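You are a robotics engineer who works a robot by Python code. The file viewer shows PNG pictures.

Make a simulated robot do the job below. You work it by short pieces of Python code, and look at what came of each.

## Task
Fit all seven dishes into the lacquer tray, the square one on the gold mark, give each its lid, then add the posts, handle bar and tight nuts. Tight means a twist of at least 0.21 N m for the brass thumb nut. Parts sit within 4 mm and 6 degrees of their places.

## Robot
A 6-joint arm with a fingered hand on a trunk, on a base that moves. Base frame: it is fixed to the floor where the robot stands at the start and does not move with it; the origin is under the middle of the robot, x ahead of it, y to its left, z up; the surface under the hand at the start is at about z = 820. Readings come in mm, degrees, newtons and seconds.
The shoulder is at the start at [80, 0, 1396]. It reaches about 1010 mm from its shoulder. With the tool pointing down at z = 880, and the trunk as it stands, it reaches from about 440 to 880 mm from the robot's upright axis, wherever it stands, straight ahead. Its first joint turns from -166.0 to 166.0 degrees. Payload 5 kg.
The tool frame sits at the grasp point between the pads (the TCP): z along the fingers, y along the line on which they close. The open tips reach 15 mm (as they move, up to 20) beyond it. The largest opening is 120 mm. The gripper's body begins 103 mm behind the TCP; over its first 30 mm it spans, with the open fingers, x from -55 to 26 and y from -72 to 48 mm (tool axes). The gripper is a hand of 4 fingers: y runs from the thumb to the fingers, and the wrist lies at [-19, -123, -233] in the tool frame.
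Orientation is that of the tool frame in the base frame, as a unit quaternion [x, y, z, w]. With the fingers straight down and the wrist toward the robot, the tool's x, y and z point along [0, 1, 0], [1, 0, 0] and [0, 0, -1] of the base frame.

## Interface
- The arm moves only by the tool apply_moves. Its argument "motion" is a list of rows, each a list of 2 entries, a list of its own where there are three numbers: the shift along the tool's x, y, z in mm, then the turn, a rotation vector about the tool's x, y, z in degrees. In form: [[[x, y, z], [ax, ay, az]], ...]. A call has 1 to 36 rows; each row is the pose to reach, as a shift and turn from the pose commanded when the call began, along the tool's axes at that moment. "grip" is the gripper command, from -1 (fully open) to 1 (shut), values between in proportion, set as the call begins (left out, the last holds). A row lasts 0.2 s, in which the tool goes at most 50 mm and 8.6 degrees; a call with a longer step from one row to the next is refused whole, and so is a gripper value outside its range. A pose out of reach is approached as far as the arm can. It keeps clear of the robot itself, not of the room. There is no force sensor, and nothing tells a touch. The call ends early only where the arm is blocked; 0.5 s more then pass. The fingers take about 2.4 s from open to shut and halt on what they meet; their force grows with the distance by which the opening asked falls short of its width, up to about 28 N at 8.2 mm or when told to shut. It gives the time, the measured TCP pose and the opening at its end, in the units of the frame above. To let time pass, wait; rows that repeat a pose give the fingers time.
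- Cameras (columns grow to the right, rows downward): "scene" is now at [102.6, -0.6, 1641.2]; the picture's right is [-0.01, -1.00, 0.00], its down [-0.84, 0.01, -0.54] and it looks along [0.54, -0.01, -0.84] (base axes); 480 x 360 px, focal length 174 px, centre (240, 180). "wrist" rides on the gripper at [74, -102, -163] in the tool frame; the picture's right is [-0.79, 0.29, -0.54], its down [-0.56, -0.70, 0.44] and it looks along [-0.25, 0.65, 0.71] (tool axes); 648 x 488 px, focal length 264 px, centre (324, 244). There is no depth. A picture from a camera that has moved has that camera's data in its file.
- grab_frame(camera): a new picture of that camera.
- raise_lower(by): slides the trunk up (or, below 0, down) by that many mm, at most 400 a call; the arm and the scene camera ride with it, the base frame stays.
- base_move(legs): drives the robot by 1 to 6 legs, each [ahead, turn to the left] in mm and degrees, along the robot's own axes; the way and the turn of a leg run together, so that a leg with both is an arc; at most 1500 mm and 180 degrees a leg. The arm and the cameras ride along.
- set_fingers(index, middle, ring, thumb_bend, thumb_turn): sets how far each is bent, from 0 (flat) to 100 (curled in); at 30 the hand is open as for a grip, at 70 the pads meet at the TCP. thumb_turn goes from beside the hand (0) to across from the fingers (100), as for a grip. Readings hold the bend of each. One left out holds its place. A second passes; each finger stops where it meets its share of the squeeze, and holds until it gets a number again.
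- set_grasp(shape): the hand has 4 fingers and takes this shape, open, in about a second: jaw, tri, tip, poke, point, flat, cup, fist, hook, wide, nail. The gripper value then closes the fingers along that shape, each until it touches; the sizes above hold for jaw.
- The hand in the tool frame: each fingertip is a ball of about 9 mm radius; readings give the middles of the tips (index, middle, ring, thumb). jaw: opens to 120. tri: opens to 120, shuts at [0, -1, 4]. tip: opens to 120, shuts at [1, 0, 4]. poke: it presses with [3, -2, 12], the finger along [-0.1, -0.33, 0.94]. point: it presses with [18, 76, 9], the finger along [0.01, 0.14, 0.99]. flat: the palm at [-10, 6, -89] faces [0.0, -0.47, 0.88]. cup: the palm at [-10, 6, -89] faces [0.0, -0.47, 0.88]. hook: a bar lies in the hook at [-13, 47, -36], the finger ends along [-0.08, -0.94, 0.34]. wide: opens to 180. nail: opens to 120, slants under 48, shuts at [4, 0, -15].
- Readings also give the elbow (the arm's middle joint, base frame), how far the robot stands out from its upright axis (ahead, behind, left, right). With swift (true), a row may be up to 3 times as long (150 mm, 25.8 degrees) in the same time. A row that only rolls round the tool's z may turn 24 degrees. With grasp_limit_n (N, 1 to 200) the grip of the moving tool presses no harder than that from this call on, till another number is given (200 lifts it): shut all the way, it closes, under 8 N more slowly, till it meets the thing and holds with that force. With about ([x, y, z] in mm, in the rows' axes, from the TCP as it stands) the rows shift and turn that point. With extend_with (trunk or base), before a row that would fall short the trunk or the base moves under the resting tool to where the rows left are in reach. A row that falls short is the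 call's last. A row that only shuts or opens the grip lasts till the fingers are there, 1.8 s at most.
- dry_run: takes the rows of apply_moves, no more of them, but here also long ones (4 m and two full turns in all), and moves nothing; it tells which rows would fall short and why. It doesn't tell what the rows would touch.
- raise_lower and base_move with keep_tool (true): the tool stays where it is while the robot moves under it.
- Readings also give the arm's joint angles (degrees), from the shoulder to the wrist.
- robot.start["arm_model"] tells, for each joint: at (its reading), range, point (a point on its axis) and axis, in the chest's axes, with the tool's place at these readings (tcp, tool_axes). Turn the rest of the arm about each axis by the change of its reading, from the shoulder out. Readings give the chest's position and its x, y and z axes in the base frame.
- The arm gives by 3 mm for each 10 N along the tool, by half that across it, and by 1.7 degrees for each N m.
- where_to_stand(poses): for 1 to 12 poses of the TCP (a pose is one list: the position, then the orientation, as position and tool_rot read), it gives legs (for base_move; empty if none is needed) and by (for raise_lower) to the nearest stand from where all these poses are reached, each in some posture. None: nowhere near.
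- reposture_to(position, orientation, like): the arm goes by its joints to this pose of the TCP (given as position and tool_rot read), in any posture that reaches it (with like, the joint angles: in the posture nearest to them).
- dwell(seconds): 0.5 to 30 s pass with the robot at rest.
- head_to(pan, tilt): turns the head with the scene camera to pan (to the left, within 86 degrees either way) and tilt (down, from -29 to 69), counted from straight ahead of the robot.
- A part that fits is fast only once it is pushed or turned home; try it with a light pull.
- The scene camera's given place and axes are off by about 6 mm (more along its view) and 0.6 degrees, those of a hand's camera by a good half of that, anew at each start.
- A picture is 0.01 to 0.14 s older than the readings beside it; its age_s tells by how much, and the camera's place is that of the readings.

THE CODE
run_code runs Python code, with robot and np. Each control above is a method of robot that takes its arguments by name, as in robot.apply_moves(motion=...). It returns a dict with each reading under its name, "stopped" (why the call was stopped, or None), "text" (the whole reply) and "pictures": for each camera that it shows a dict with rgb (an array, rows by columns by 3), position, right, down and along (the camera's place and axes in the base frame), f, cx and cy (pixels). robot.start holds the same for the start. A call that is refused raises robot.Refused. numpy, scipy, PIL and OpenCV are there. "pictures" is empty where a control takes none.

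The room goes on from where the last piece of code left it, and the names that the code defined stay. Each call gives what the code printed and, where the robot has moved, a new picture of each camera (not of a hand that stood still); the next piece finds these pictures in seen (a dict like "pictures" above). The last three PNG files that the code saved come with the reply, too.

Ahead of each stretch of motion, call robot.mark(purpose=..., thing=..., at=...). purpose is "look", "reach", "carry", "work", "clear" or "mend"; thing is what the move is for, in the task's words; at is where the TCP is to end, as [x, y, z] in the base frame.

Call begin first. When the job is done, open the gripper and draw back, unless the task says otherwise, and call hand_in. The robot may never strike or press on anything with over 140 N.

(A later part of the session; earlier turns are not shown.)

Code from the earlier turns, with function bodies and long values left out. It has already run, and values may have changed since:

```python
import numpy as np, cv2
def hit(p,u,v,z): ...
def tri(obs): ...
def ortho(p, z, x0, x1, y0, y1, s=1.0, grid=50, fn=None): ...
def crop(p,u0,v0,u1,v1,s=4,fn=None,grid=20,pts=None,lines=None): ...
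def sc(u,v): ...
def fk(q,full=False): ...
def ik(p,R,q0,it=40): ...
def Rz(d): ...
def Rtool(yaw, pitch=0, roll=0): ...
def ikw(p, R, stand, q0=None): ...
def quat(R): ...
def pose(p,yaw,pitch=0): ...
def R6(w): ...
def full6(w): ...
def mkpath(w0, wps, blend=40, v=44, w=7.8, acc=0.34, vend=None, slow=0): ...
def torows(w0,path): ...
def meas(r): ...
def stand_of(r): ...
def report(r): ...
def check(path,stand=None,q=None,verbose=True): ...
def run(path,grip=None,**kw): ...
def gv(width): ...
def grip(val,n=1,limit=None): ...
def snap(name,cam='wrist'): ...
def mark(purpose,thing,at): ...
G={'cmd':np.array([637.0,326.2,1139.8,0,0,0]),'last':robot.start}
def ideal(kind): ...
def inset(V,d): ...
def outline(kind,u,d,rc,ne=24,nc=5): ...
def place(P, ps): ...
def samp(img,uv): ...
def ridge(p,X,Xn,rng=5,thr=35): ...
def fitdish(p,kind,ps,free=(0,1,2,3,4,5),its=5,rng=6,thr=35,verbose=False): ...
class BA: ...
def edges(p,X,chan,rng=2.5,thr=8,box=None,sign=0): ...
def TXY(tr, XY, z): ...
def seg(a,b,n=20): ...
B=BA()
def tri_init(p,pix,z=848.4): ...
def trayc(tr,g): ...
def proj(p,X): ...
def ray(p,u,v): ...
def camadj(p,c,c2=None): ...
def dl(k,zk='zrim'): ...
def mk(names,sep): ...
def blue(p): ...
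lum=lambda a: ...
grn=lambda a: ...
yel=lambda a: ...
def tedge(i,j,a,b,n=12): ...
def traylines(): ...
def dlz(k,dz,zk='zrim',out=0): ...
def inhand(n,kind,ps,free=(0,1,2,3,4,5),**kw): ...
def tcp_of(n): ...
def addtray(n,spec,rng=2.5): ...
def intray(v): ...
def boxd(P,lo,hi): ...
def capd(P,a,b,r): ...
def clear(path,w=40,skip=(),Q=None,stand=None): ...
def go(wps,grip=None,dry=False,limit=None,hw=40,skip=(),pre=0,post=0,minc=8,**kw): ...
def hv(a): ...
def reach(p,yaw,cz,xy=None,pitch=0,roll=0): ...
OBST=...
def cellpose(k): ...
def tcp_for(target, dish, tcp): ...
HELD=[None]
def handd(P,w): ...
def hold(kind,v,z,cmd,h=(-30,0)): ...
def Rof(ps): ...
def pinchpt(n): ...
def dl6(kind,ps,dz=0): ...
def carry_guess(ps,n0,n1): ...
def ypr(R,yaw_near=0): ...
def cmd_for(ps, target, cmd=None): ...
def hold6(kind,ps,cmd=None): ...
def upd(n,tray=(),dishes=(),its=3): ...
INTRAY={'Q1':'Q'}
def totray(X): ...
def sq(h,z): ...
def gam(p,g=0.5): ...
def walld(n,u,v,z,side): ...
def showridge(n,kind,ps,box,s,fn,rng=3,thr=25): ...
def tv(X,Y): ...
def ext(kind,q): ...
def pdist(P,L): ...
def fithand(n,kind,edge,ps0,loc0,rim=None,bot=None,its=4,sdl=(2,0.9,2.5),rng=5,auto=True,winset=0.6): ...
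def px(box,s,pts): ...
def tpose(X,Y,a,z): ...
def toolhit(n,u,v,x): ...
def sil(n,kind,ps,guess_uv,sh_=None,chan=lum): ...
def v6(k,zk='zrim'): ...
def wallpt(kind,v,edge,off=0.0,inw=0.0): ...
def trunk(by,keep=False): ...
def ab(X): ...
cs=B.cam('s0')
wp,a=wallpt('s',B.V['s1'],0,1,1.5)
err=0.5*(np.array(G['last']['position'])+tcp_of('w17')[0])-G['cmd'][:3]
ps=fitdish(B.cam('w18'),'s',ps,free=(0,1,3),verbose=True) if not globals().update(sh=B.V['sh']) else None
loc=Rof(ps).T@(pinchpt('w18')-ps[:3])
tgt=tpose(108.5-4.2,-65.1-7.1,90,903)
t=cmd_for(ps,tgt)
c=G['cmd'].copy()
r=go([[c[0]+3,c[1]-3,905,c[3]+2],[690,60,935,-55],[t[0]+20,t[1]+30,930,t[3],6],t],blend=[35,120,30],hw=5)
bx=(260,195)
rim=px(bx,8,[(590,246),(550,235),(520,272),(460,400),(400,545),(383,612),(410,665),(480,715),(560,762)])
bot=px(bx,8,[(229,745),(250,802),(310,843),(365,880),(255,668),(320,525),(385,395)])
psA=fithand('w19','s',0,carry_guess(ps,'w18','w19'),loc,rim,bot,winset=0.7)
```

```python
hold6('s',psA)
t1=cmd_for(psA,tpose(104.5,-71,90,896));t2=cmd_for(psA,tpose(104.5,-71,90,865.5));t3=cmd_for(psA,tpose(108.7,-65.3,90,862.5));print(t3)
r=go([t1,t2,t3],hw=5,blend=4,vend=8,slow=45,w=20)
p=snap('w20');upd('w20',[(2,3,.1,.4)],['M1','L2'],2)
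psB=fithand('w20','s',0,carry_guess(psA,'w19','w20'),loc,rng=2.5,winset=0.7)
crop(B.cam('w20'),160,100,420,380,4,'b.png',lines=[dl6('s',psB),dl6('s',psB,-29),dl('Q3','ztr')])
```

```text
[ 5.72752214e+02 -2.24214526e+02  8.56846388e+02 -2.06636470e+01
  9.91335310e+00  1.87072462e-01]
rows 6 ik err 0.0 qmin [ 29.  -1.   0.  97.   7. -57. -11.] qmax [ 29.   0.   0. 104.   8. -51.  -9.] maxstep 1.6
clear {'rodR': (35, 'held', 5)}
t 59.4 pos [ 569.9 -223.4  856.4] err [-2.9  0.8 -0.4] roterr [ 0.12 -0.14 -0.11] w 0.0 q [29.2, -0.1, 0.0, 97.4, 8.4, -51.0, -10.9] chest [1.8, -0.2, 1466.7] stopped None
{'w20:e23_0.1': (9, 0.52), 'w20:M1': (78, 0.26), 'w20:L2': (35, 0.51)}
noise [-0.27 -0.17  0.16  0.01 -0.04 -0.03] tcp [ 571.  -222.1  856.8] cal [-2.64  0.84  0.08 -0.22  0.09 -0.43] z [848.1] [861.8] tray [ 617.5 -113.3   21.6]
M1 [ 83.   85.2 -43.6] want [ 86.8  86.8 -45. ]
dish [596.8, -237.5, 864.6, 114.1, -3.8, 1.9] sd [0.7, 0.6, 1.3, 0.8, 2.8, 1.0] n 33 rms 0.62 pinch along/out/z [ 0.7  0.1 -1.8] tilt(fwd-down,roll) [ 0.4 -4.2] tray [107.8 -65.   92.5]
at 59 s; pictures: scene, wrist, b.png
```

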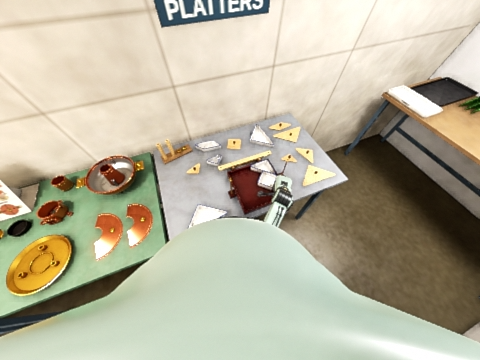

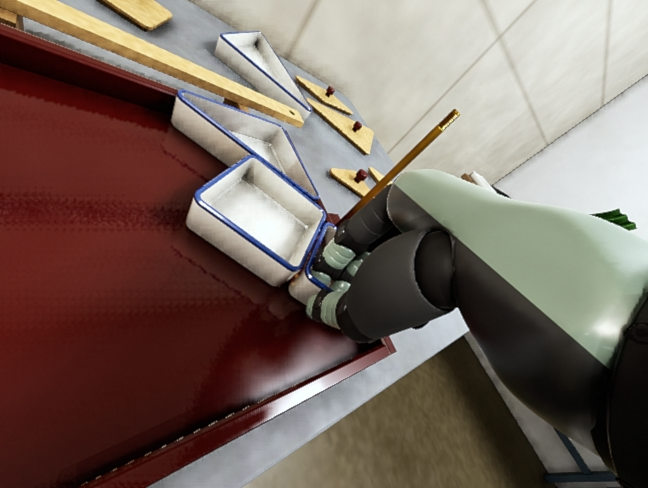

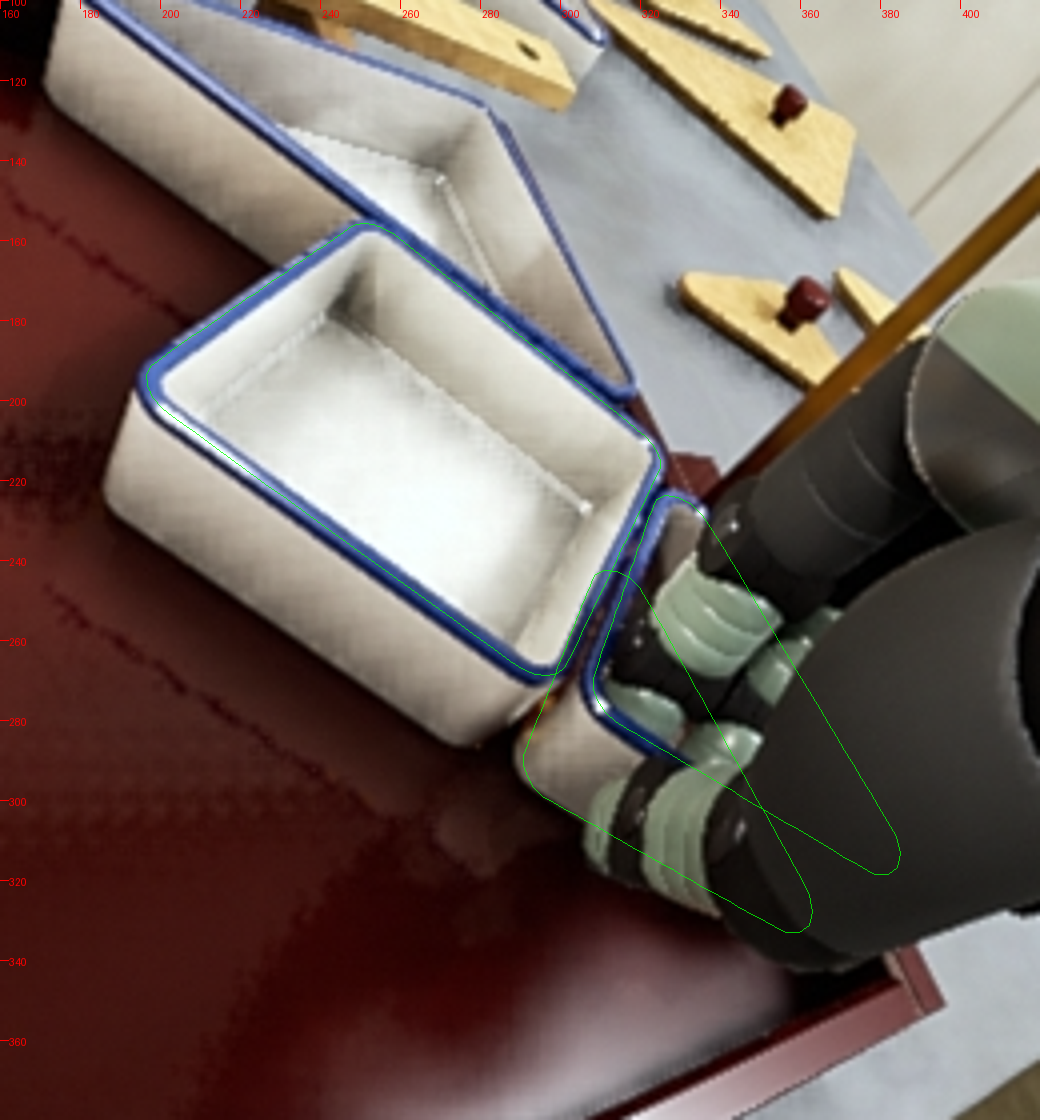

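```python
HELD[0]=None
c=G['cmd'].copy();mark('clear','small triangle dish',[c[0],c[1],935])
r=go([[c[0]-1,c[1],895,c[3],c[4],c[5]],[c[0]+25,c[1]+25,945,-18.4,10,0]],grip=gv(12),pre=3,hw=14,blend=20)
p=snap('w21')
B.var('sA',cellpose('s1'));INTRAY['sA']='s1'
upd('w21',[(2,3,.05,.4),(0,1,.1,.4)],['L2','Q3','M1','sA'])
crop(B.cam('w21'),100,100,460,460,3,'a.png',lines=[dl(k,'ztr') for k in('M1','Q3','sA')])
X,e=tri([(B.cam('w17'),471,107.7),(B.cam('w18'),509.5,75.5),(B.cam('s4'),229.3,171.5)]);print('rodL',X,totray(X),e)
X,e=tri([(B.cam('w19'),415,142.5),(B.cam('w20'),457,112),(B.cam('w0'),541,467.7)]);print('rodR',X,totray(X),e)
ST=(100.3,18.2,21.6)
for roll in(0,-10,10,-20,20):
  for pitch in(0,10,20):
    out=[]
    for off in(0,20):
        wp,a=wallpt('L',cellpose('Ln'),0,off,1.5);w=np.array([*wp,853,a-180,pitch,roll])
        out.append((off,clear([w],10).get('rodL'),[(cz,reach(w[:3],w[3],cz,ST,pitch,roll)[0],reach(w[:3],w[3],cz,ST,pitch,roll)[1][5]) for cz in(1466,1555)]))
    print(roll,pitch,out)
```

```text
rows 8 ik err 0.0 qmin [ 25.   0.   0.  97.   5. -65. -11.] qmax [ 29.   4.   0. 108.   8. -51.  -7.] maxstep 4.5
clear {'rodR': (35, 'fing', 7)}
t 62.3 pos [ 597.6 -197.5  945.3] err [-0.2  1.7  0.3] roterr [-0.09  0.06 -0.08] w 13.4 q [24.6, 3.7, 0.0, 108.3, 4.8, -65.2, -6.2] chest [1.6, 0.0, 1466.7] stopped None
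{'w21:e23_0.05': (10, 0.3), 'w21:e01_0.1': (9, 1.05), 'w21:L2': (34, 0.19), 'w21:Q3': (98, 0.54), 'w21:M1': (78, 0.27), 'w21:sA': (54, 0.34)}
noise [-0.48 -0.16 -0.46 -0.02 -0.06  0.1 ] tcp [ 598.3 -197.1  944.7] cal [-2.67  0.76  0.12 -0.24  0.08 -0.42] z [848.] [861.8] tray [ 617.4 -113.2   21.6]
Q3 [ 63.5  -1.3 -45.6] want [ 65.1   0.  -45. ]
M1 [ 83.1  84.9 -43.7] want [ 86.8  86.8 -45. ]
sA [105.5 -65.2  89.6] want [108.5 -65.1  90. ]
rodL [557.79724075  37.26177036 992.46510577] [[-1.61811973e+02 -7.05677722e-02  9.92465106e+02]] [array([-0.1,  1.4]), array([0.2, 1.2]), array([ 0.2, -0.4])]
rodR [ 678.38265765 -265.08274122  992.91112277] [[1.63691387e+02 7.09698576e-01 9.92911123e+02]] [array([ 1.9, -0.5]), array([ 0.2, -0.3]), array([-1.2, -0.5])]
0 0 [(0, (10, 'fore', 0), [(1466, 0.0, -111.0), (1555, 0.0, -98.0)]), (20, (24, 'fore', 0), [(1466, 0.0, -109.0), (1555, 0.0, -97.0)])]
0 10 [(0, (-11, 'fore', 0), [(1466, 0.0, -112.0), (1555, 0.0, -101.0)]), (20, (7, 'fore', 0), [(1466, 0.0, -111.0), (1555, 0.0, -99.0)])]
0 20 [(0, (-15, 'fore', 0), [(1466, 0.0, -114.0), (1555, 0.0, -103.0)]), (20, (5, 'fore', 0), [(1466, 0.0, -113.0), (1555, 0.0, -101.0)])]
-10 0 [(0, (31, 'fore', 0), [(1466, 6.6, -115.0), (1555, 0.0, -103.0)]), (20, (48, 'fore', 0), [(1466, 0.0, -115.0), (1555, 0.0, -102.0)])]
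-10 10 [(0, (17, 'fore', 0), [(1466, 13.7, -115.0), (1555, 0.0, -105.0)]), (20, (36, 'fore', 0), [(1466, 5.2, -115.0), (1555, 0.0, -103.0)])]
-10 20 [(0, (12, 'fore', 0), [(1466, 20.9, -115.0), (1555, 0.0, -106.0)]), (20, (32, 'fore', 0), [(1466, 11.2, -115.0), (1555, 0.0, -104.0)])]
10 0 [(0, (-4, 'fore', 0), [(1466, 0.0, -104.0), (1555, 0.0, -92.0)]), (20, (2, 'fore', 0), [(1466, 0.0, -103.0), (1555, 0.0, -91.0)])]
10 10 [(0, (-36, 'fore', 0), [(1466, 0.0, -106.0), (1555, 0.0, -96.0)]), (20, (-22, 'fore', 0), [(1466, 0.0, -105.0), (1555, 0.0, -94.0)])]
10 20 [(0, (-42, 'fore', 0), [(1466, 0.0, -109.0), (1555, 0.0, -99.0)]), (20, (-23, 'fore', 0), [(1466, 0.0, -107.0), (1555, 0.0, -97.0)])]
-20 0 [(0, (51, 'palm', 0), [(1466, 32.5, -115.0), (1555, 0.0, -107.0)]), (20, (59, 'palm', 0), [(1466, 23.3, -115.0), (1555, 0.0, -105.0)])]
-20 10 [(0, (40, 'palm', 0), [(1466, 37.2, -115.0), (1555, 0.0, -107.0)]), (20, (50, 'palm', 0), [(1466, 26.8, -115.0), (1555, 0.0, -105.0)])]
-20 20 [(0, (30, 'palm', 0), [(1466, 41.4, -115.0), (1555, 0.0, -105.0)]), (20, (44, 'palm', 0), [(1466, 29.3, -115.0), (1555, 4.1, -98.0)])]
20 0 [(0, (-2, 'fore', 0), [(1466, 0.0, -97.0), (1555, 0.0, -85.0)]), (20, (-10, 'fore', 0), [(1466, 0.0, -96.0), (1555, 0.0, -84.0)])]
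20 10 [(0, (-22, 'fore', 0), [(1466, 0.0, -100.0), (1555, 0.0, -90.0)]), (20, (-40, 'fore', 0), [(1466, 0.0, -99.0), (1555, 0.0, -89.0)])]
20 20 [(0, (-29, 'fore', 0), [(1466, 0.0, -103.0), (1555, 0.0, -94.0)]), (20, (-47, 'fore', 0), [(1466, 0.0, -101.0), (1555, 0.0, -93.0)])]
at 62 s; pictures: scene, wrist, a.png
```

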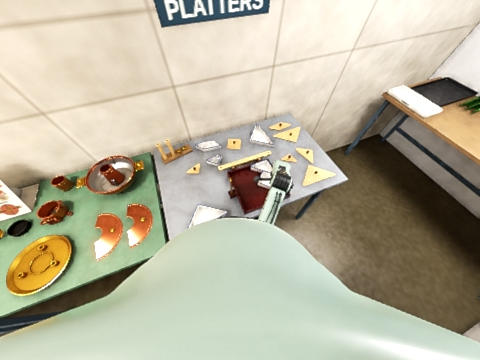

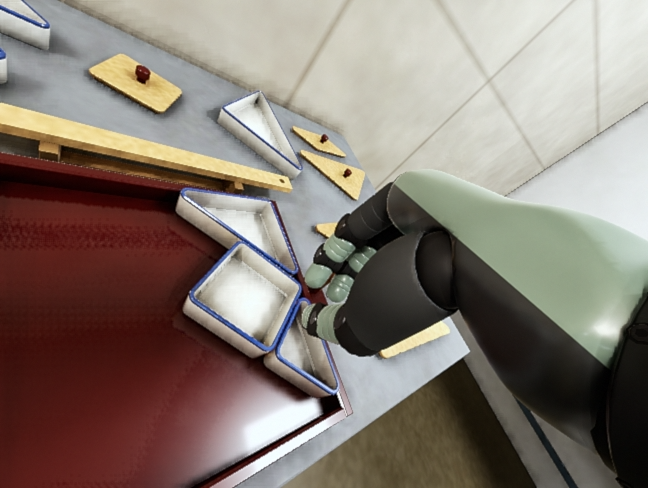

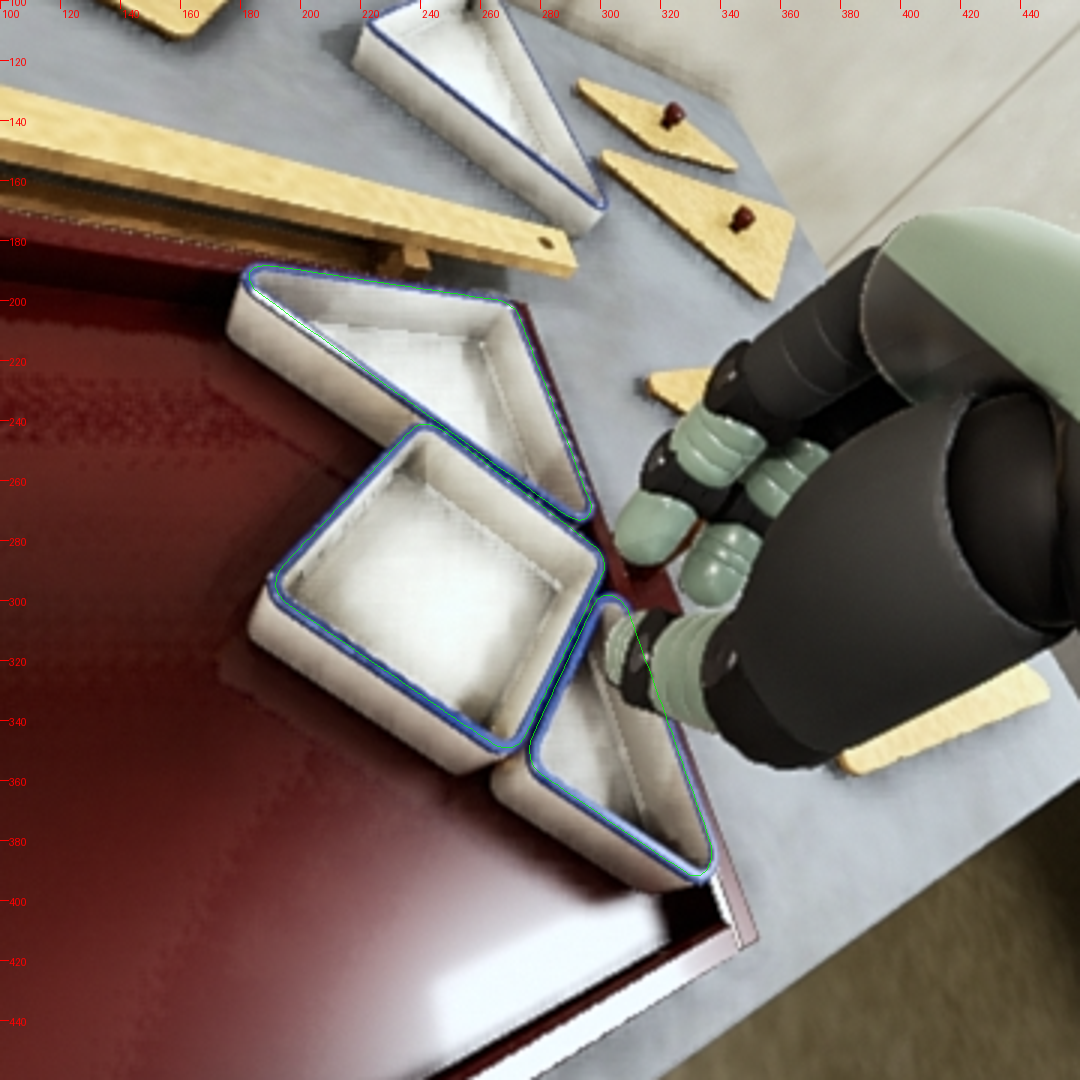

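```python
rl=TXY(B.V['tray'],[[-162.5,0],[163,0]],0)
OBST['rodL']=(rl[0,0],rl[0,1],840,995,4);OBST['rodR']=(rl[1,0],rl[1,1],840,995,4)
wp,a=wallpt('L',B.V['L1'],0,0,-2.5);print(wp,a)
mark('reach','large triangle dish',[*wp,840])
wps=[[575,-90,1030,5,0],[480,130,1030,50,-8],[*wp,930,a,-15],[*wp,880,a,-15]]
path=go(wps,dry=True,blend=[70,70,30],hw=18)
r=go(wps,grip=gv(18),blend=[70,70,30],hw=18)
print(r['fingertips'])
p=snap('w22');upd('w22',[],['L1'],2)
crop(B.cam('w22'),0,0,648,488,2,'a.png',grid=50,lines=[dl('L1')])
print(wallpt('L',B.V['L1'],0,0,-2.5))
```

```text
[430.95032527 233.08616849] 75.2501757046881
rows 17 ik err 0.0 qmin [ -26.    3.    0.  106.    6. -110.  -46.] qmax [ 25.   9.   0. 127.  20. -67.  -8.] maxstep 8.6
clear {'rodL': (14, 'fing', 7), 'rodR': (44, 'fing', 0)}
every row is in reach
fingertips at the last pose, as now bent (base frame): [[423.0, 250.0, 871.0], [445.0, 244.0, 871.0], [464.0, 235.0, 945.0], [426.0, 218.0, 881.0]]
rows 17 ik err 0.0 qmin [ -26.    3.    0.  106.    6. -110.  -46.] qmax [ 25.   9.   0. 127.  20. -67.  -8.] maxstep 8.6
clear {'rodL': (14, 'fing', 7), 'rodR': (44, 'fing', 0)}
t 66.1 pos [428.2 233.8 878.8] err [-2.8  0.7 -1.2] roterr [-0.03  0.27 -0.01] w 19.2 q [-25.9, 2.7, 0.0, 106.4, 16.7, -94.3, -45.8] chest [-0.2, 0.4, 1465.7] stopped None
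[[11.6, 18.1, 5.3], [-10.9, 18.1, 5.1], [-32.9, -7.5, -66.1], [-1.3, -19.3, 3.4]]
{'w22:L1': (55, 0.24)}
noise [-0.15 -0.75 -0.74  0.08 -0.03  0.01] tcp [427.8 233.7 879.3] cal [-2.79  0.66  0.17 -0.24  0.07 -0.44] z [848.] [861.9] tray [ 617.6 -113.    21.6]
(array([431.28471775, 232.94542164]), np.float64(75.25901612358896))
at 66 s; pictures: scene, wrist, a.png
```

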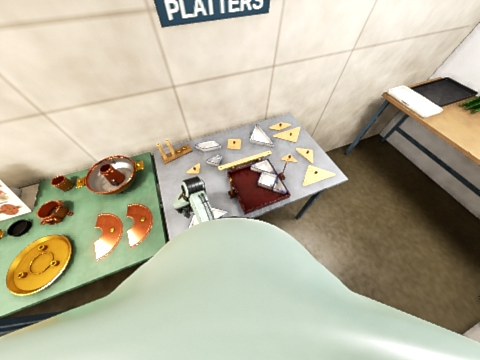

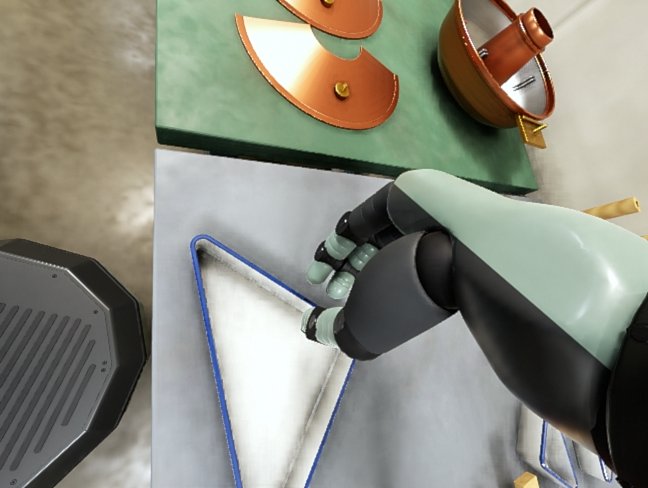

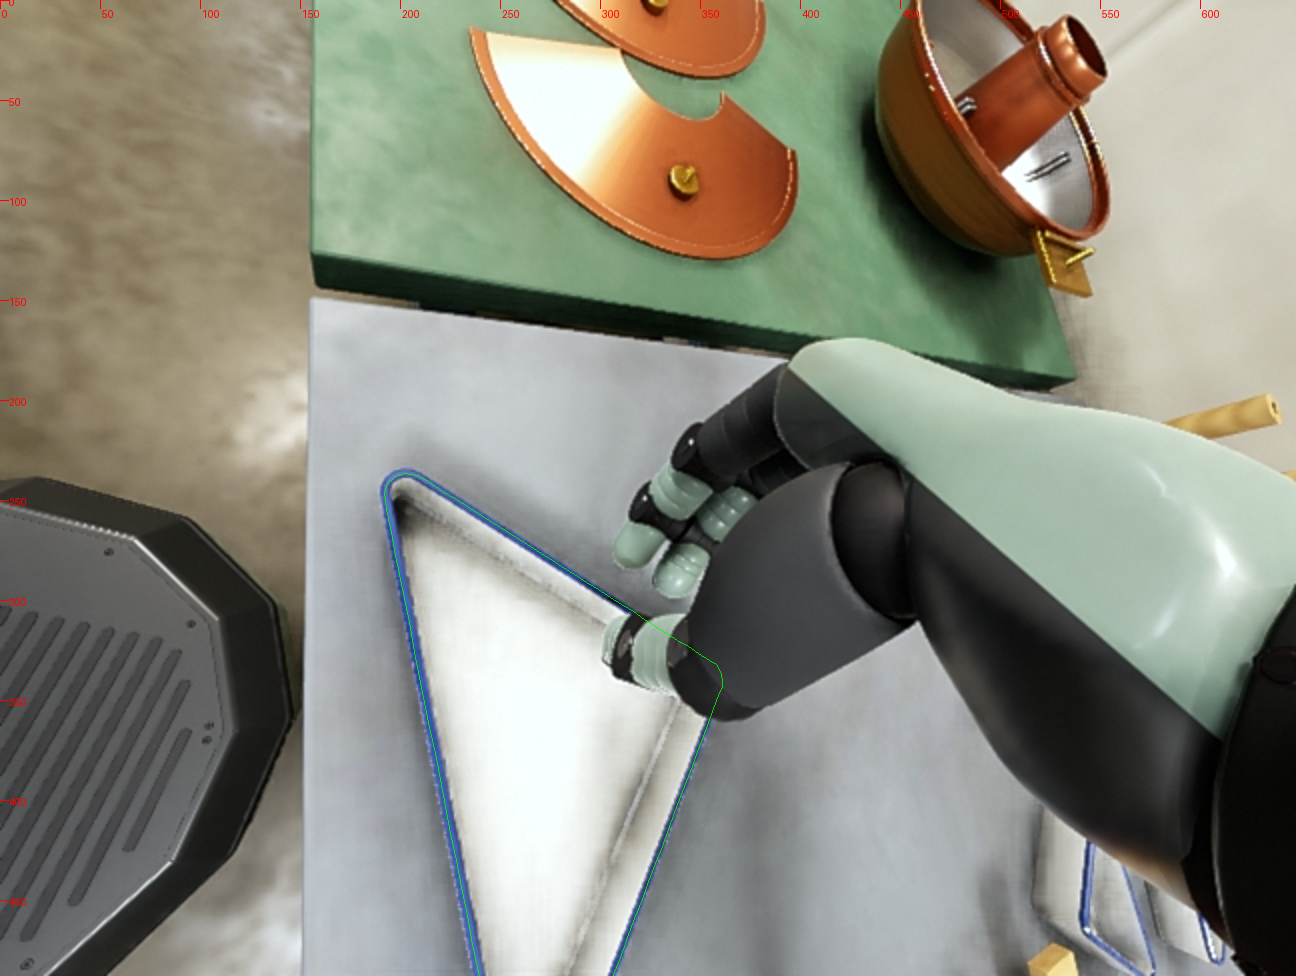

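```python
c=B.cam('w22')
for z in(100,200,300): print(z,[hit(c,u/2,v/2,z)[:2].round(0).tolist() for u,v in[(40,477),(190,516),(283,602),(294,717),(236,850),(110,974)]],[hit(c,u/2,v/2,z+100)[:2].round(0).tolist() for u,v in[(0,512),(140,540),(212,612),(228,735),(172,862),(45,975)]])
wp,a=wallpt('L',B.V['L1'],0,0,-2.5)
r=go([[wp[0]+2,wp[1]-0.5,840.7,a,-15]],vend=12,slow=20,hw=20)
r=grip(1,n=2);print(r['fingertips'])
p=snap('w23');B.cam('w23')
ps=v6('L1');loc=Rof(ps).T@(pinchpt('w23')-ps[:3]);print(loc)
ps=fithand('w23','L',0,ps,loc,winset=0.7);loc=Rof(ps).T@(pinchpt('w23')-ps[:3])
hold6('L',ps)
tn=cmd_for(ps,tpose(-9,-83.8,0,915));print(tn)
mark('carry','large triangle dish',[tn[0],tn[1],853])
c=G['cmd'].copy()
r=go([[c[0],c[1],885,c[3],-22]],hw=5,v=20,w=4);print(r['fingertips'])
p=snap('w24');B.cam('w24')
crop(B.cam('w24'),0,0,648,488,2,'a.png',grid=50,lines=[dl6('L',carry_guess(ps,'w23','w24'))])
```

```text
100 [[-115.0, 297.0], [53.0, 300.0], [208.0, 216.0], [283.0, 69.0], [281.0, -97.0], [209.0, -230.0]] [[-79.0, 237.0], [50.0, 245.0], [154.0, 183.0], [229.0, 50.0], [231.0, -83.0], [169.0, -187.0]]
200 [[-67.0, 286.0], [83.0, 289.0], [222.0, 214.0], [289.0, 82.0], [287.0, -66.0], [222.0, -185.0]] [[-30.0, 232.0], [83.0, 240.0], [176.0, 184.0], [242.0, 67.0], [244.0, -50.0], [189.0, -142.0]]
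300 [[-20.0, 276.0], [113.0, 278.0], [235.0, 212.0], [295.0, 95.0], [294.0, -36.0], [236.0, -141.0]] [[18.0, 228.0], [117.0, 234.0], [197.0, 186.0], [255.0, 84.0], [257.0, -18.0], [209.0, -98.0]]
rows 4 ik err 0.0 qmin [-26.   2.   0. 100.  17. -93. -48.] qmax [-26.   3.   0. 105.  17. -88. -47.] maxstep 2.1
clear {}
t 67.3 pos [432.8 233.7 838.3] err [-0.5  1.3 -2.4] roterr [ 0.08  0.24 -0.13] w 19.2 q [-25.7, 2.5, 0.0, 99.9, 16.7, -87.8, -48.0] chest [-0.3, 0.0, 1465.7] stopped None
t 69.9 pos [432.6 233.8 838.7] err [-0.7  1.4 -2. ] roterr [ 0.4  -0.02  0.02] w 1.0 q [-25.6, 2.3, 0.0, 100.1, 16.9, -87.7, -48.1] chest [0.0, 0.2, 1465.6] stopped None
[[10.7, 6.6, 3.1], [-9.3, 5.8, 4.2], [-32.8, -5.4, -77.2], [0.3, -11.6, 3.1]]
[ 43.52794779  40.81273941 -10.95013319]
dish [415.1, 174.7, 847.9, 28.8, 0.5, -0.0] sd [0.4, 0.6, 0.6, 0.2, 0.8, 1.0] n 55 rms 0.35 pinch along/out/z [-0.6  0.1 -0.4] tilt(fwd-down,roll) [-0.5  0.1] tray [-342.1  -82.2    7.2]
[ 5.61594409e+02 -8.06027632e+01  9.07295092e+02  6.80733520e+01
 -1.55214881e+01 -1.28481162e-01]
rows 5 ik err 0.0 qmin [ -29.    3.    0.  101.   11. -100.  -48.] qmax [-26.   7.   0. 104.  16. -89. -44.] maxstep 3.9
clear {}
t 71.6 pos [431.9 234.  886.1] err [-1.4  1.6  1.1] roterr [ 0.18  0.26 -0.06] w 0.7 q [-29.0, 6.6, 0.0, 103.8, 11.2, -99.7, -43.2] chest [0.2, 0.2, 1465.7] stopped None
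[[11.4, 5.7, 2.6], [-9.8, 6.1, 4.7], [-32.8, -5.4, -77.2], [0.7, -12.1, 3.8]]
at 72 s; pictures: scene, wrist, a.png
```

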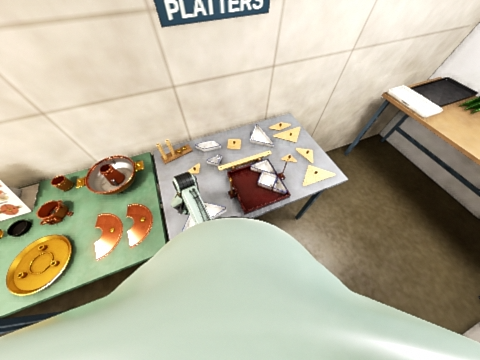

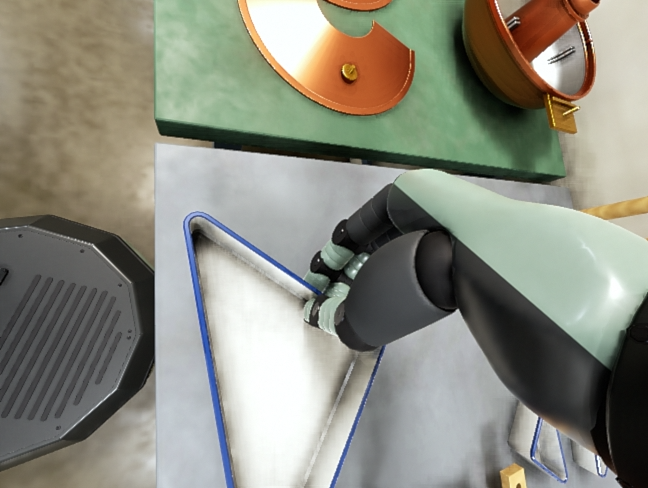

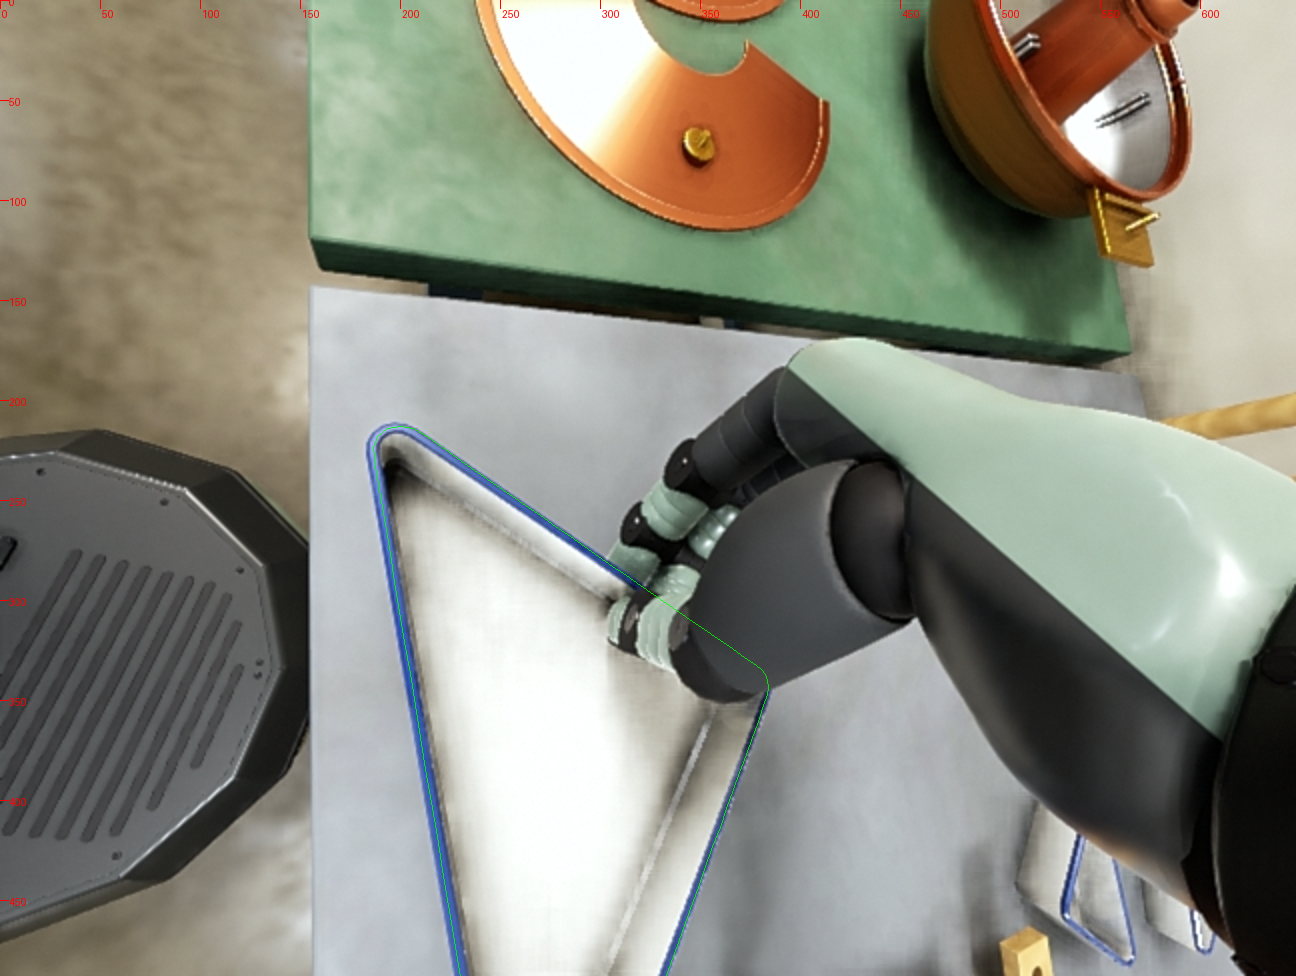

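```python
psA=fithand('w24','L',0,carry_guess(ps,'w23','w24'),loc,winset=0.7,rng=3)
hold6('L',psA)
tn=cmd_for(psA,tpose(-9,-83.5,0,903));print(tn)
wps=[[440,170,915,75,-17],[450,-50,920,70,-16],[tn[0]-5,tn[1]-5,915,*tn[3:]],tn]
path=go(wps,dry=True,blend=[60,70,15],hw=5,v=36)
r=go(wps,blend=[60,70,15],hw=5,v=36);print(r['fingertips'])
p=snap('w25');upd('w25',[(2,3,.55,.95)],[],2)
psB=fithand('w25','L',0,carry_guess(psA,'w24','w25'),loc,winset=0.7,rng=4);ext('L',psB)
crop(B.cam('w25'),0,0,648,488,2,'a.png',grid=50,lines=[dl6('L',psB),sq(B.V['tg'][0],B.V['tg'][1])]+[dl(k,'ztr') for k in('Q3','sA')])
```

```text
dish [413.0, 176.0, 901.5, 29.1, -5.4, 2.1] sd [0.4, 0.6, 0.6, 0.2, 0.8, 1.0] n 55 rms 0.35 pinch along/out/z [-0.6 -0.1  0.1] tilt(fwd-down,roll) [5.8 0.7] tray [-344.   -83.7    7.5]
[ 5.64735301e+02 -8.08268192e+01  8.92626779e+02  6.75697975e+01
 -1.62305190e+01 -6.98429051e-01]
rows 14 ik err 0.0 qmin [ -28.    1.    0.   89.   12. -112.  -78.] qmax [  16.   18.    0.  115.   22. -100.  -44.] maxstep 6.3
clear {'rodL': (24, 'palm', 8)}
every row is in reach
fingertips at the last pose, as now bent (base frame): [[556.0, -71.0, 887.0], [575.0, -79.0, 887.0], [600.0, -76.0, 968.0], [559.0, -91.0, 892.0]]
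rows 14 ik err 0.0 qmin [ -28.    1.    0.   89.   12. -112.  -78.] qmax [  16.   18.    0.  115.   22. -100.  -44.] maxstep 6.3
clear {'rodL': (24, 'palm', 8)}
t 74.9 pos [561.6 -79.9 892.1] err [-3.1  0.9 -0.5] roterr [-0.06 -0.06 -0.03] w 0.2 q [15.7, 17.5, 0.0, 89.4, 21.0, -102.8, -78.1] chest [0.3, -0.4, 1465.4] stopped None
[[11.4, 6.1, 4.0], [-9.8, 6.1, 4.7], [-32.8, -5.4, -77.2], [0.7, -12.1, 3.8]]
{'w25:e23_0.55': (11, 0.17)}
noise [ 0.47 -0.08  0.29  0.04  0.09 -0.04] tcp [564.  -78.  891.9] cal [-2.32  0.45 -0.23 -0.25  0.08 -0.43] z [848.7] [862.5] tray [ 617.4 -113.2   21.6]
dish [537.0, -134.2, 901.8, 20.6, -0.5, -0.2] sd [0.3, 0.7, 0.6, 0.2, 0.9, 0.9] n 53 rms 0.22 pinch along/out/z [-0.6 -0.3 -1.2] tilt(fwd-down,roll) [ 0.4 -0.4] tray [-10.1 -82.5  -1. ]
bottom minX [-124.3 -113.   871.6] maxX [ 103.4 -117.2  873.8] minY [  90.7 -125.7  873.7] maxY [ -8.4  -1.8 872.8] z 871.6 873.8
at 75 s; pictures: scene, wrist, a.png
```

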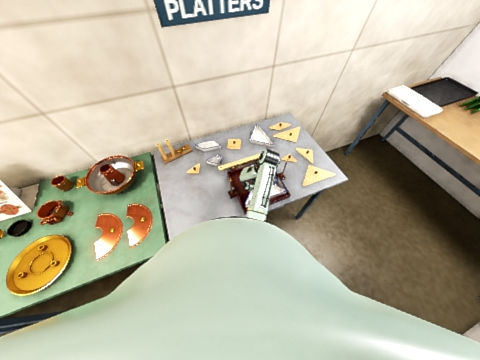

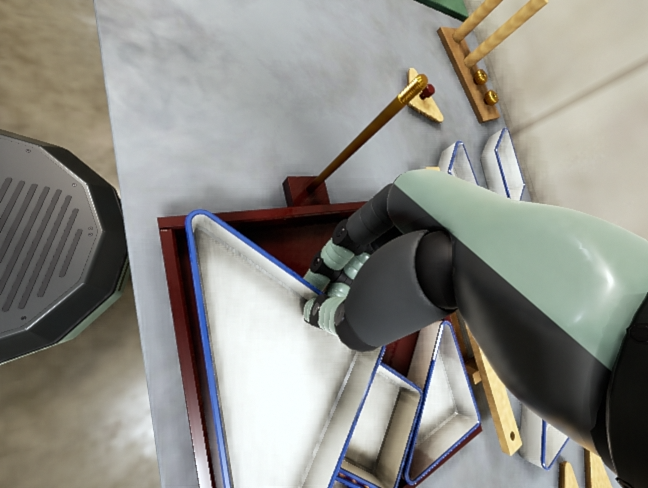

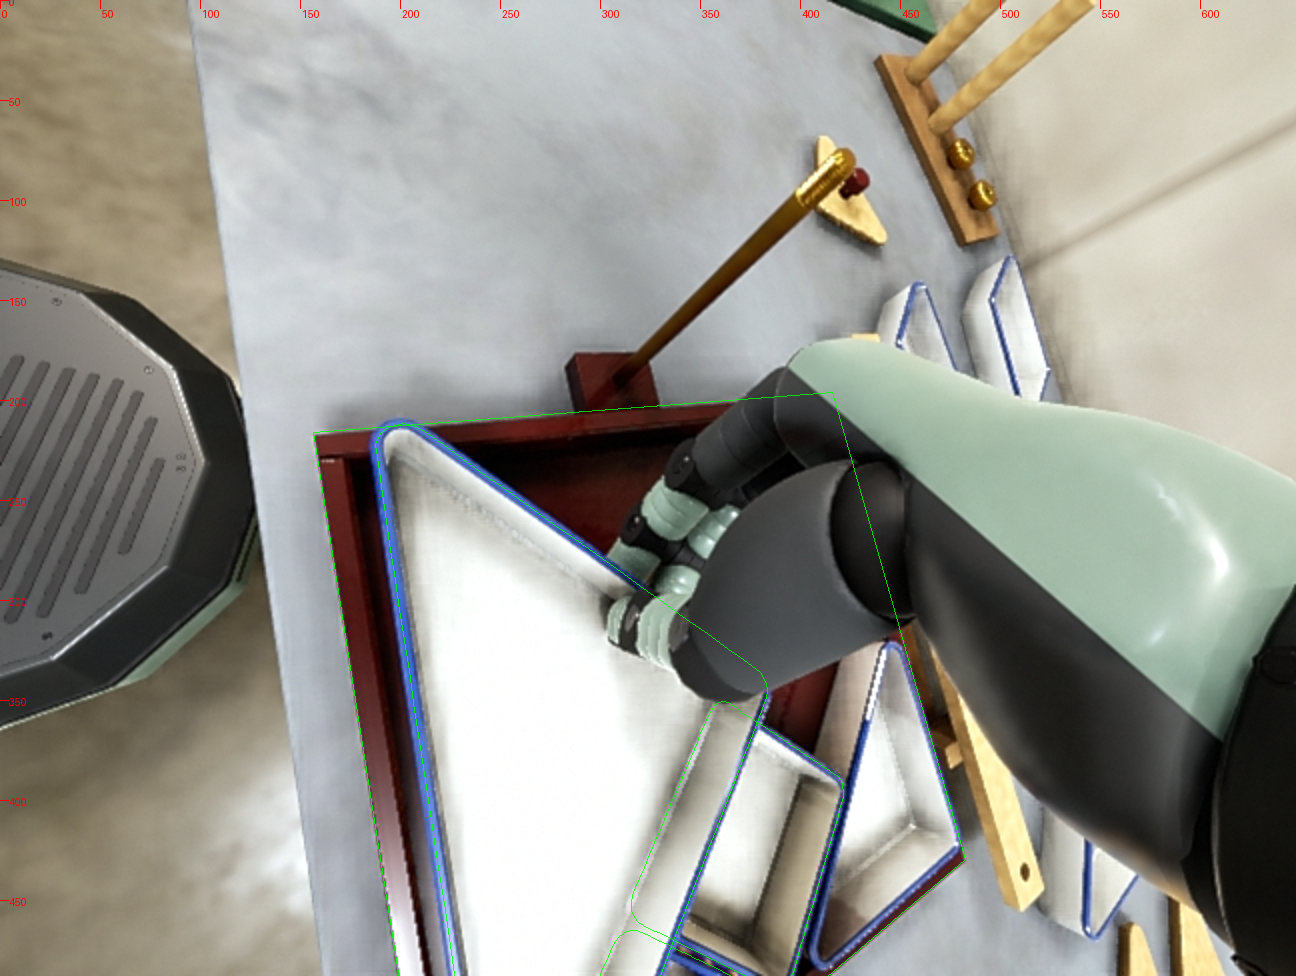

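```python
upd('w25',[(2,3,.55,.95),(3,0,.02,.08),(3,0,.15,.33),(1,2,.03,.35),(0,1,.6,.97)],['M1','L2'],2)
psB=fithand('w25','L',0,psB,loc,winset=0.7,rng=2.5);hold6('L',psB)
t1=cmd_for(psB,tpose(-9,-83.6,0,896));t2=cmd_for(psB,tpose(-9,-83.6,0,865.5));t3=cmd_for(psB,tpose(-4,-86,0,864.5));t4=cmd_for(psB,tpose(0.5,-86.8,0,863.5));print(t4)
r=go([t1,t2,t3,t4],hw=5,blend=3,vend=6,slow=45,w=30)
p=snap('w26')
B.var('M2',B.V['M1'].copy());INTRAY['M2']='M';B.var('Q4',B.V['Q3'].copy());INTRAY['Q4']='Q'
upd('w26',[(2,3,.6,.95),(3,0,.15,.33),(1,2,.03,.2),(0,1,.6,.97)],['M2','L2'],2)
psC=fithand('w26','L',0,carry_guess(psB,'w25','w26'),loc,winset=0.7,rng=3);ext('L',psC)
crop(B.cam('w26'),130,150,560,488,3,'a.png',grid=50,lines=[dl6('L',psC),sq(B.V['tg'][0],B.V['tg'][1])]+[dl(k,'ztr') for k in('Q3','M2')])
```

```text
{'w25:e23_0.55': (11, 0.08), 'w25:e30_0.02': (5, 1.09), 'w25:e30_0.15': (5, 0.21), 'w25:e12_0.03': (9, 0.1), 'w25:e01_0.6': (9, 1.46), 'w25:M1': (78, 0.33), 'w25:L2': (20, 0.45)}
noise [ 0.75 -0.03 -0.02  0.12  0.06 -0.07] tcp [564.  -77.8 892.3] cal [-2.32  0.72 -0.38 -0.18  0.11 -0.42] z [848.8] [862.7] tray [ 617.7 -113.7   21.6]
M1 [ 82.4  85.1 -43.5] want [ 86.8  86.8 -45. ]
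dish [537.2, -134.1, 902.1, 20.7, -0.4, -0.2] sd [0.3, 0.7, 0.6, 0.2, 0.9, 0.9] n 53 rms 0.23 pinch along/out/z [-0.6 -0.3 -1.3] tilt(fwd-down,roll) [ 0.3 -0.3] tray [-10.6 -82.4  -0.9]
[ 5.63872083e+02 -9.22754164e+01  8.54279727e+02  6.85657985e+01
 -1.59649247e+01 -3.63792244e-01]
rows 8 ik err 0.0 qmin [  16.   17.    0.   82.   21. -102.  -83.] qmax [ 17.  18.   0.  88.  21. -98. -79.] maxstep 0.9
clear {'rodL': (23, 'palm', 4)}
t 76.9 pos [562.6 -90.4 854.1] err [-1.3  1.9 -0.2] roterr [ 0.14  0.1  -0.17] w 0.2 q [17.1, 17.8, 0.0, 82.4, 21.2, -97.7, -82.4] chest [0.3, -0.4, 1465.4] stopped None
{'w26:e23_0.6': (10, 0.11), 'w26:e30_0.15': (5, 0.16), 'w26:e12_0.03': (5, 0.07), 'w26:e01_0.6': (5, 0.5), 'w26:M2': (48, 0.26), 'w26:L2': (14, 0.47)}
noise [ 0.57 -0.29  0.41  0.08  0.05 -0.04] tcp [565.1 -89.7 854.8] cal [-1.88  0.49 -0.73 -0.18  0.11 -0.42] z [849.4] [863.2] tray [ 617.7 -113.9   21.6]
M2 [ 82.2  84.8 -42.9] want [ 86.8  86.8 -45. ]
dish [538.3, -145.9, 865.7, 21.0, -0.4, -0.1] sd [0.3, 0.7, 0.6, 0.2, 1.0, 0.9] n 52 rms 0.28 pinch along/out/z [-0.3 -0.4 -2.3] tilt(fwd-down,roll) [ 0.3 -0.2] tray [  0.6 -85.6  -0.6]
bottom minX [-113.4 -117.   835.9] maxX [ 114.3 -119.4  837.5] minY [ 101.7 -128.1  837.4] maxY [  1.7  -5.  836.6] z 835.9 837.5
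at 77 s; pictures: scene, wrist, a.png
```

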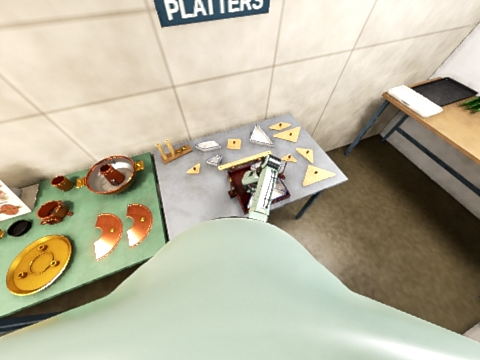

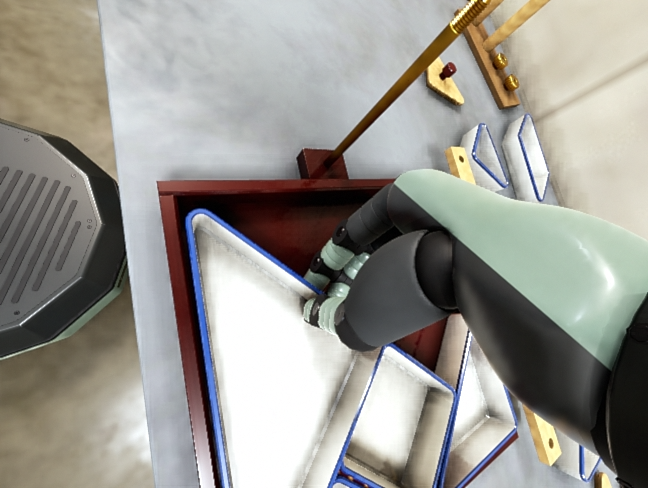

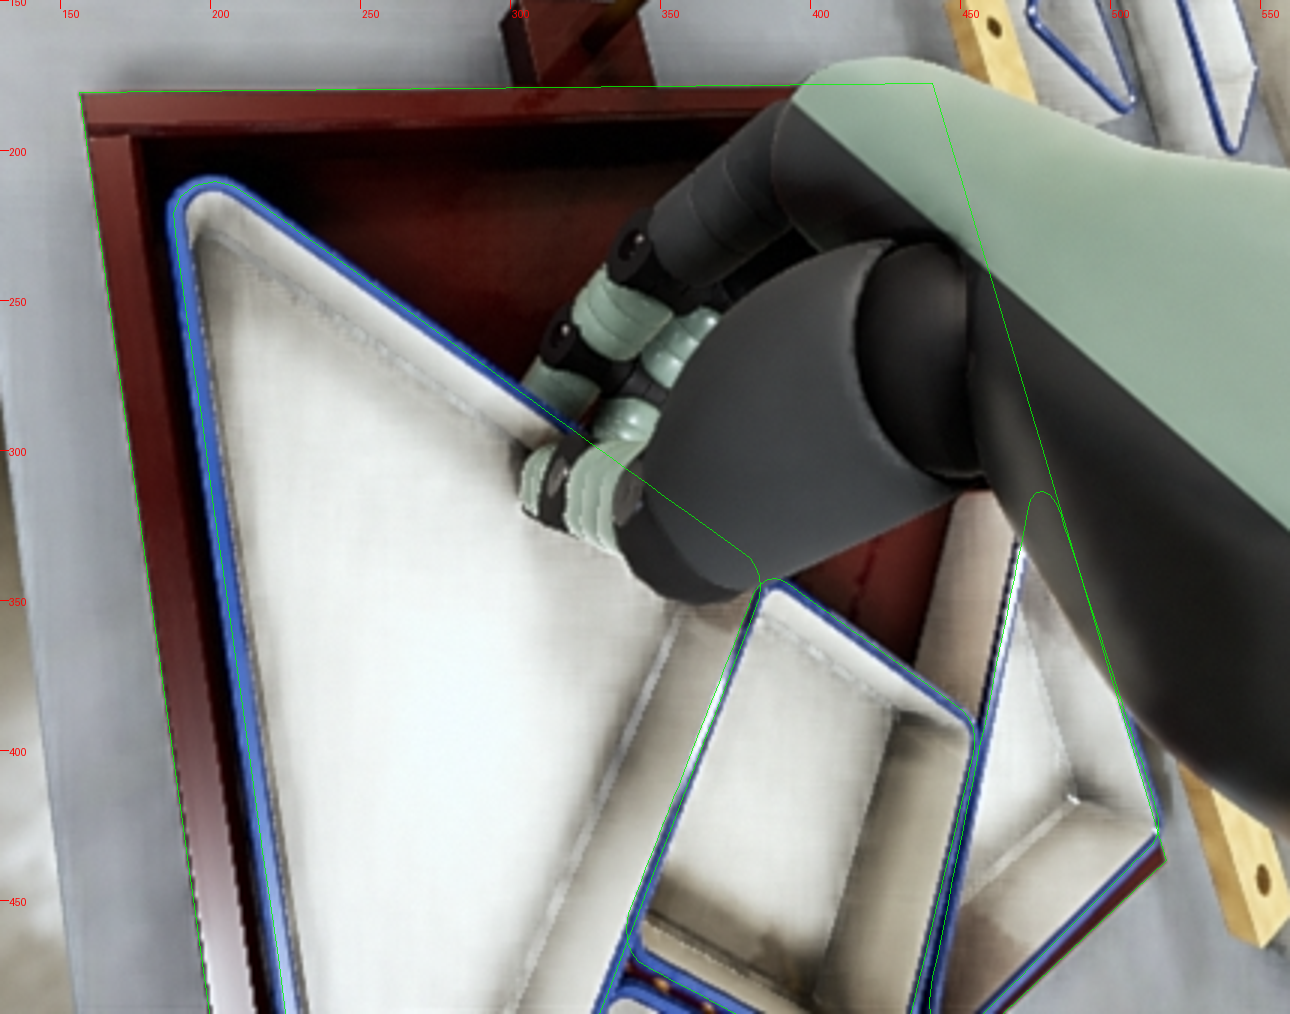

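```python
mark('work','large triangle dish',G['cmd'][:3]+tv(3.5,-0.8))
t=G['cmd'].copy();t[:3]+=tv(3.5,-0.8)+[0,0,-1];t[3]+=0.5
r=go([t],hw=5,acc=0.03);print(r['fingertips'])
p=snap('w27')
B.var('M3',B.V['M2'].copy());INTRAY['M3']='M'
upd('w27',[(2,3,.6,.95),(3,0,.15,.33),(1,2,.03,.2),(0,1,.6,.97)],['M3','L2'],2)
psD=fithand('w27','L',0,carry_guess(psC,'w26','w27'),loc,winset=0.7,rng=3);ext('L',psD)
crop(B.cam('w27'),130,150,560,488,3,'a.png',grid=50,lines=[dl6('L',psD),sq(B.V['tg'][0],B.V['tg'][1])]+[dl(k,'ztr') for k in('Q3','M2')])
crop(gam(B.cam('w27'),0.7),400,370,540,488,8,'b.png',grid=10)
```

```text
rows 2 ik err 0.0 qmin [ 17.  18.   0.  82.  21. -98. -83.] qmax [ 18.  18.   0.  82.  21. -98. -83.] maxstep 0.4
clear {'rodL': (35, 'palm', 0)}
t 77.7 pos [562.5 -93.9 852.4] err [-1.9  1.9 -0.9] roterr [-0.21  0.01 -0.05] w 0.6 q [17.4, 18.0, 0.0, 81.9, 21.0, -97.6, -83.3] chest [-0.1, -0.1, 1465.4] stopped None
[[11.4, 7.1, 3.9], [-9.8, 6.1, 4.7], [-32.8, -5.4, -77.2], [0.5, -11.6, 2.9]]
{'w27:e23_0.6': (10, 0.07), 'w27:e30_0.15': (5, 0.34), 'w27:e12_0.03': (5, 0.06), 'w27:e01_0.6': (5, 0.17), 'w27:M3': (48, 0.33), 'w27:L2': (14, 0.47)}
noise [-0.2  -0.59 -0.33  0.09 -0.05  0.03] tcp [565.4 -93.3 853. ] cal [-1.87  0.42 -0.75 -0.17  0.1  -0.43] z [849.4] [863.3] tray [ 617.8 -114.    21.6]
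M3 [ 84.1  84.5 -43.1] want [ 86.8  86.8 -45. ]
dish [538.9, -149.2, 864.8, 21.1, -0.8, 0.5] sd [0.3, 0.7, 0.5, 0.2, 0.9, 0.9] n 55 rms 0.26 pinch along/out/z [-0.1 -0.1 -2.3] tilt(fwd-down,roll) [0.9 0.2] tray [  3.7 -86.3  -0.5]
bottom minX [-110.2 -118.4  835.2] maxX [ 117.5 -120.3  837.2] minY [ 104.9 -129.   837.2] maxY [  4.6  -6.1 834.7] z 834.7 837.3
at 78 s; pictures: scene, wrist, a.png, b.png
```

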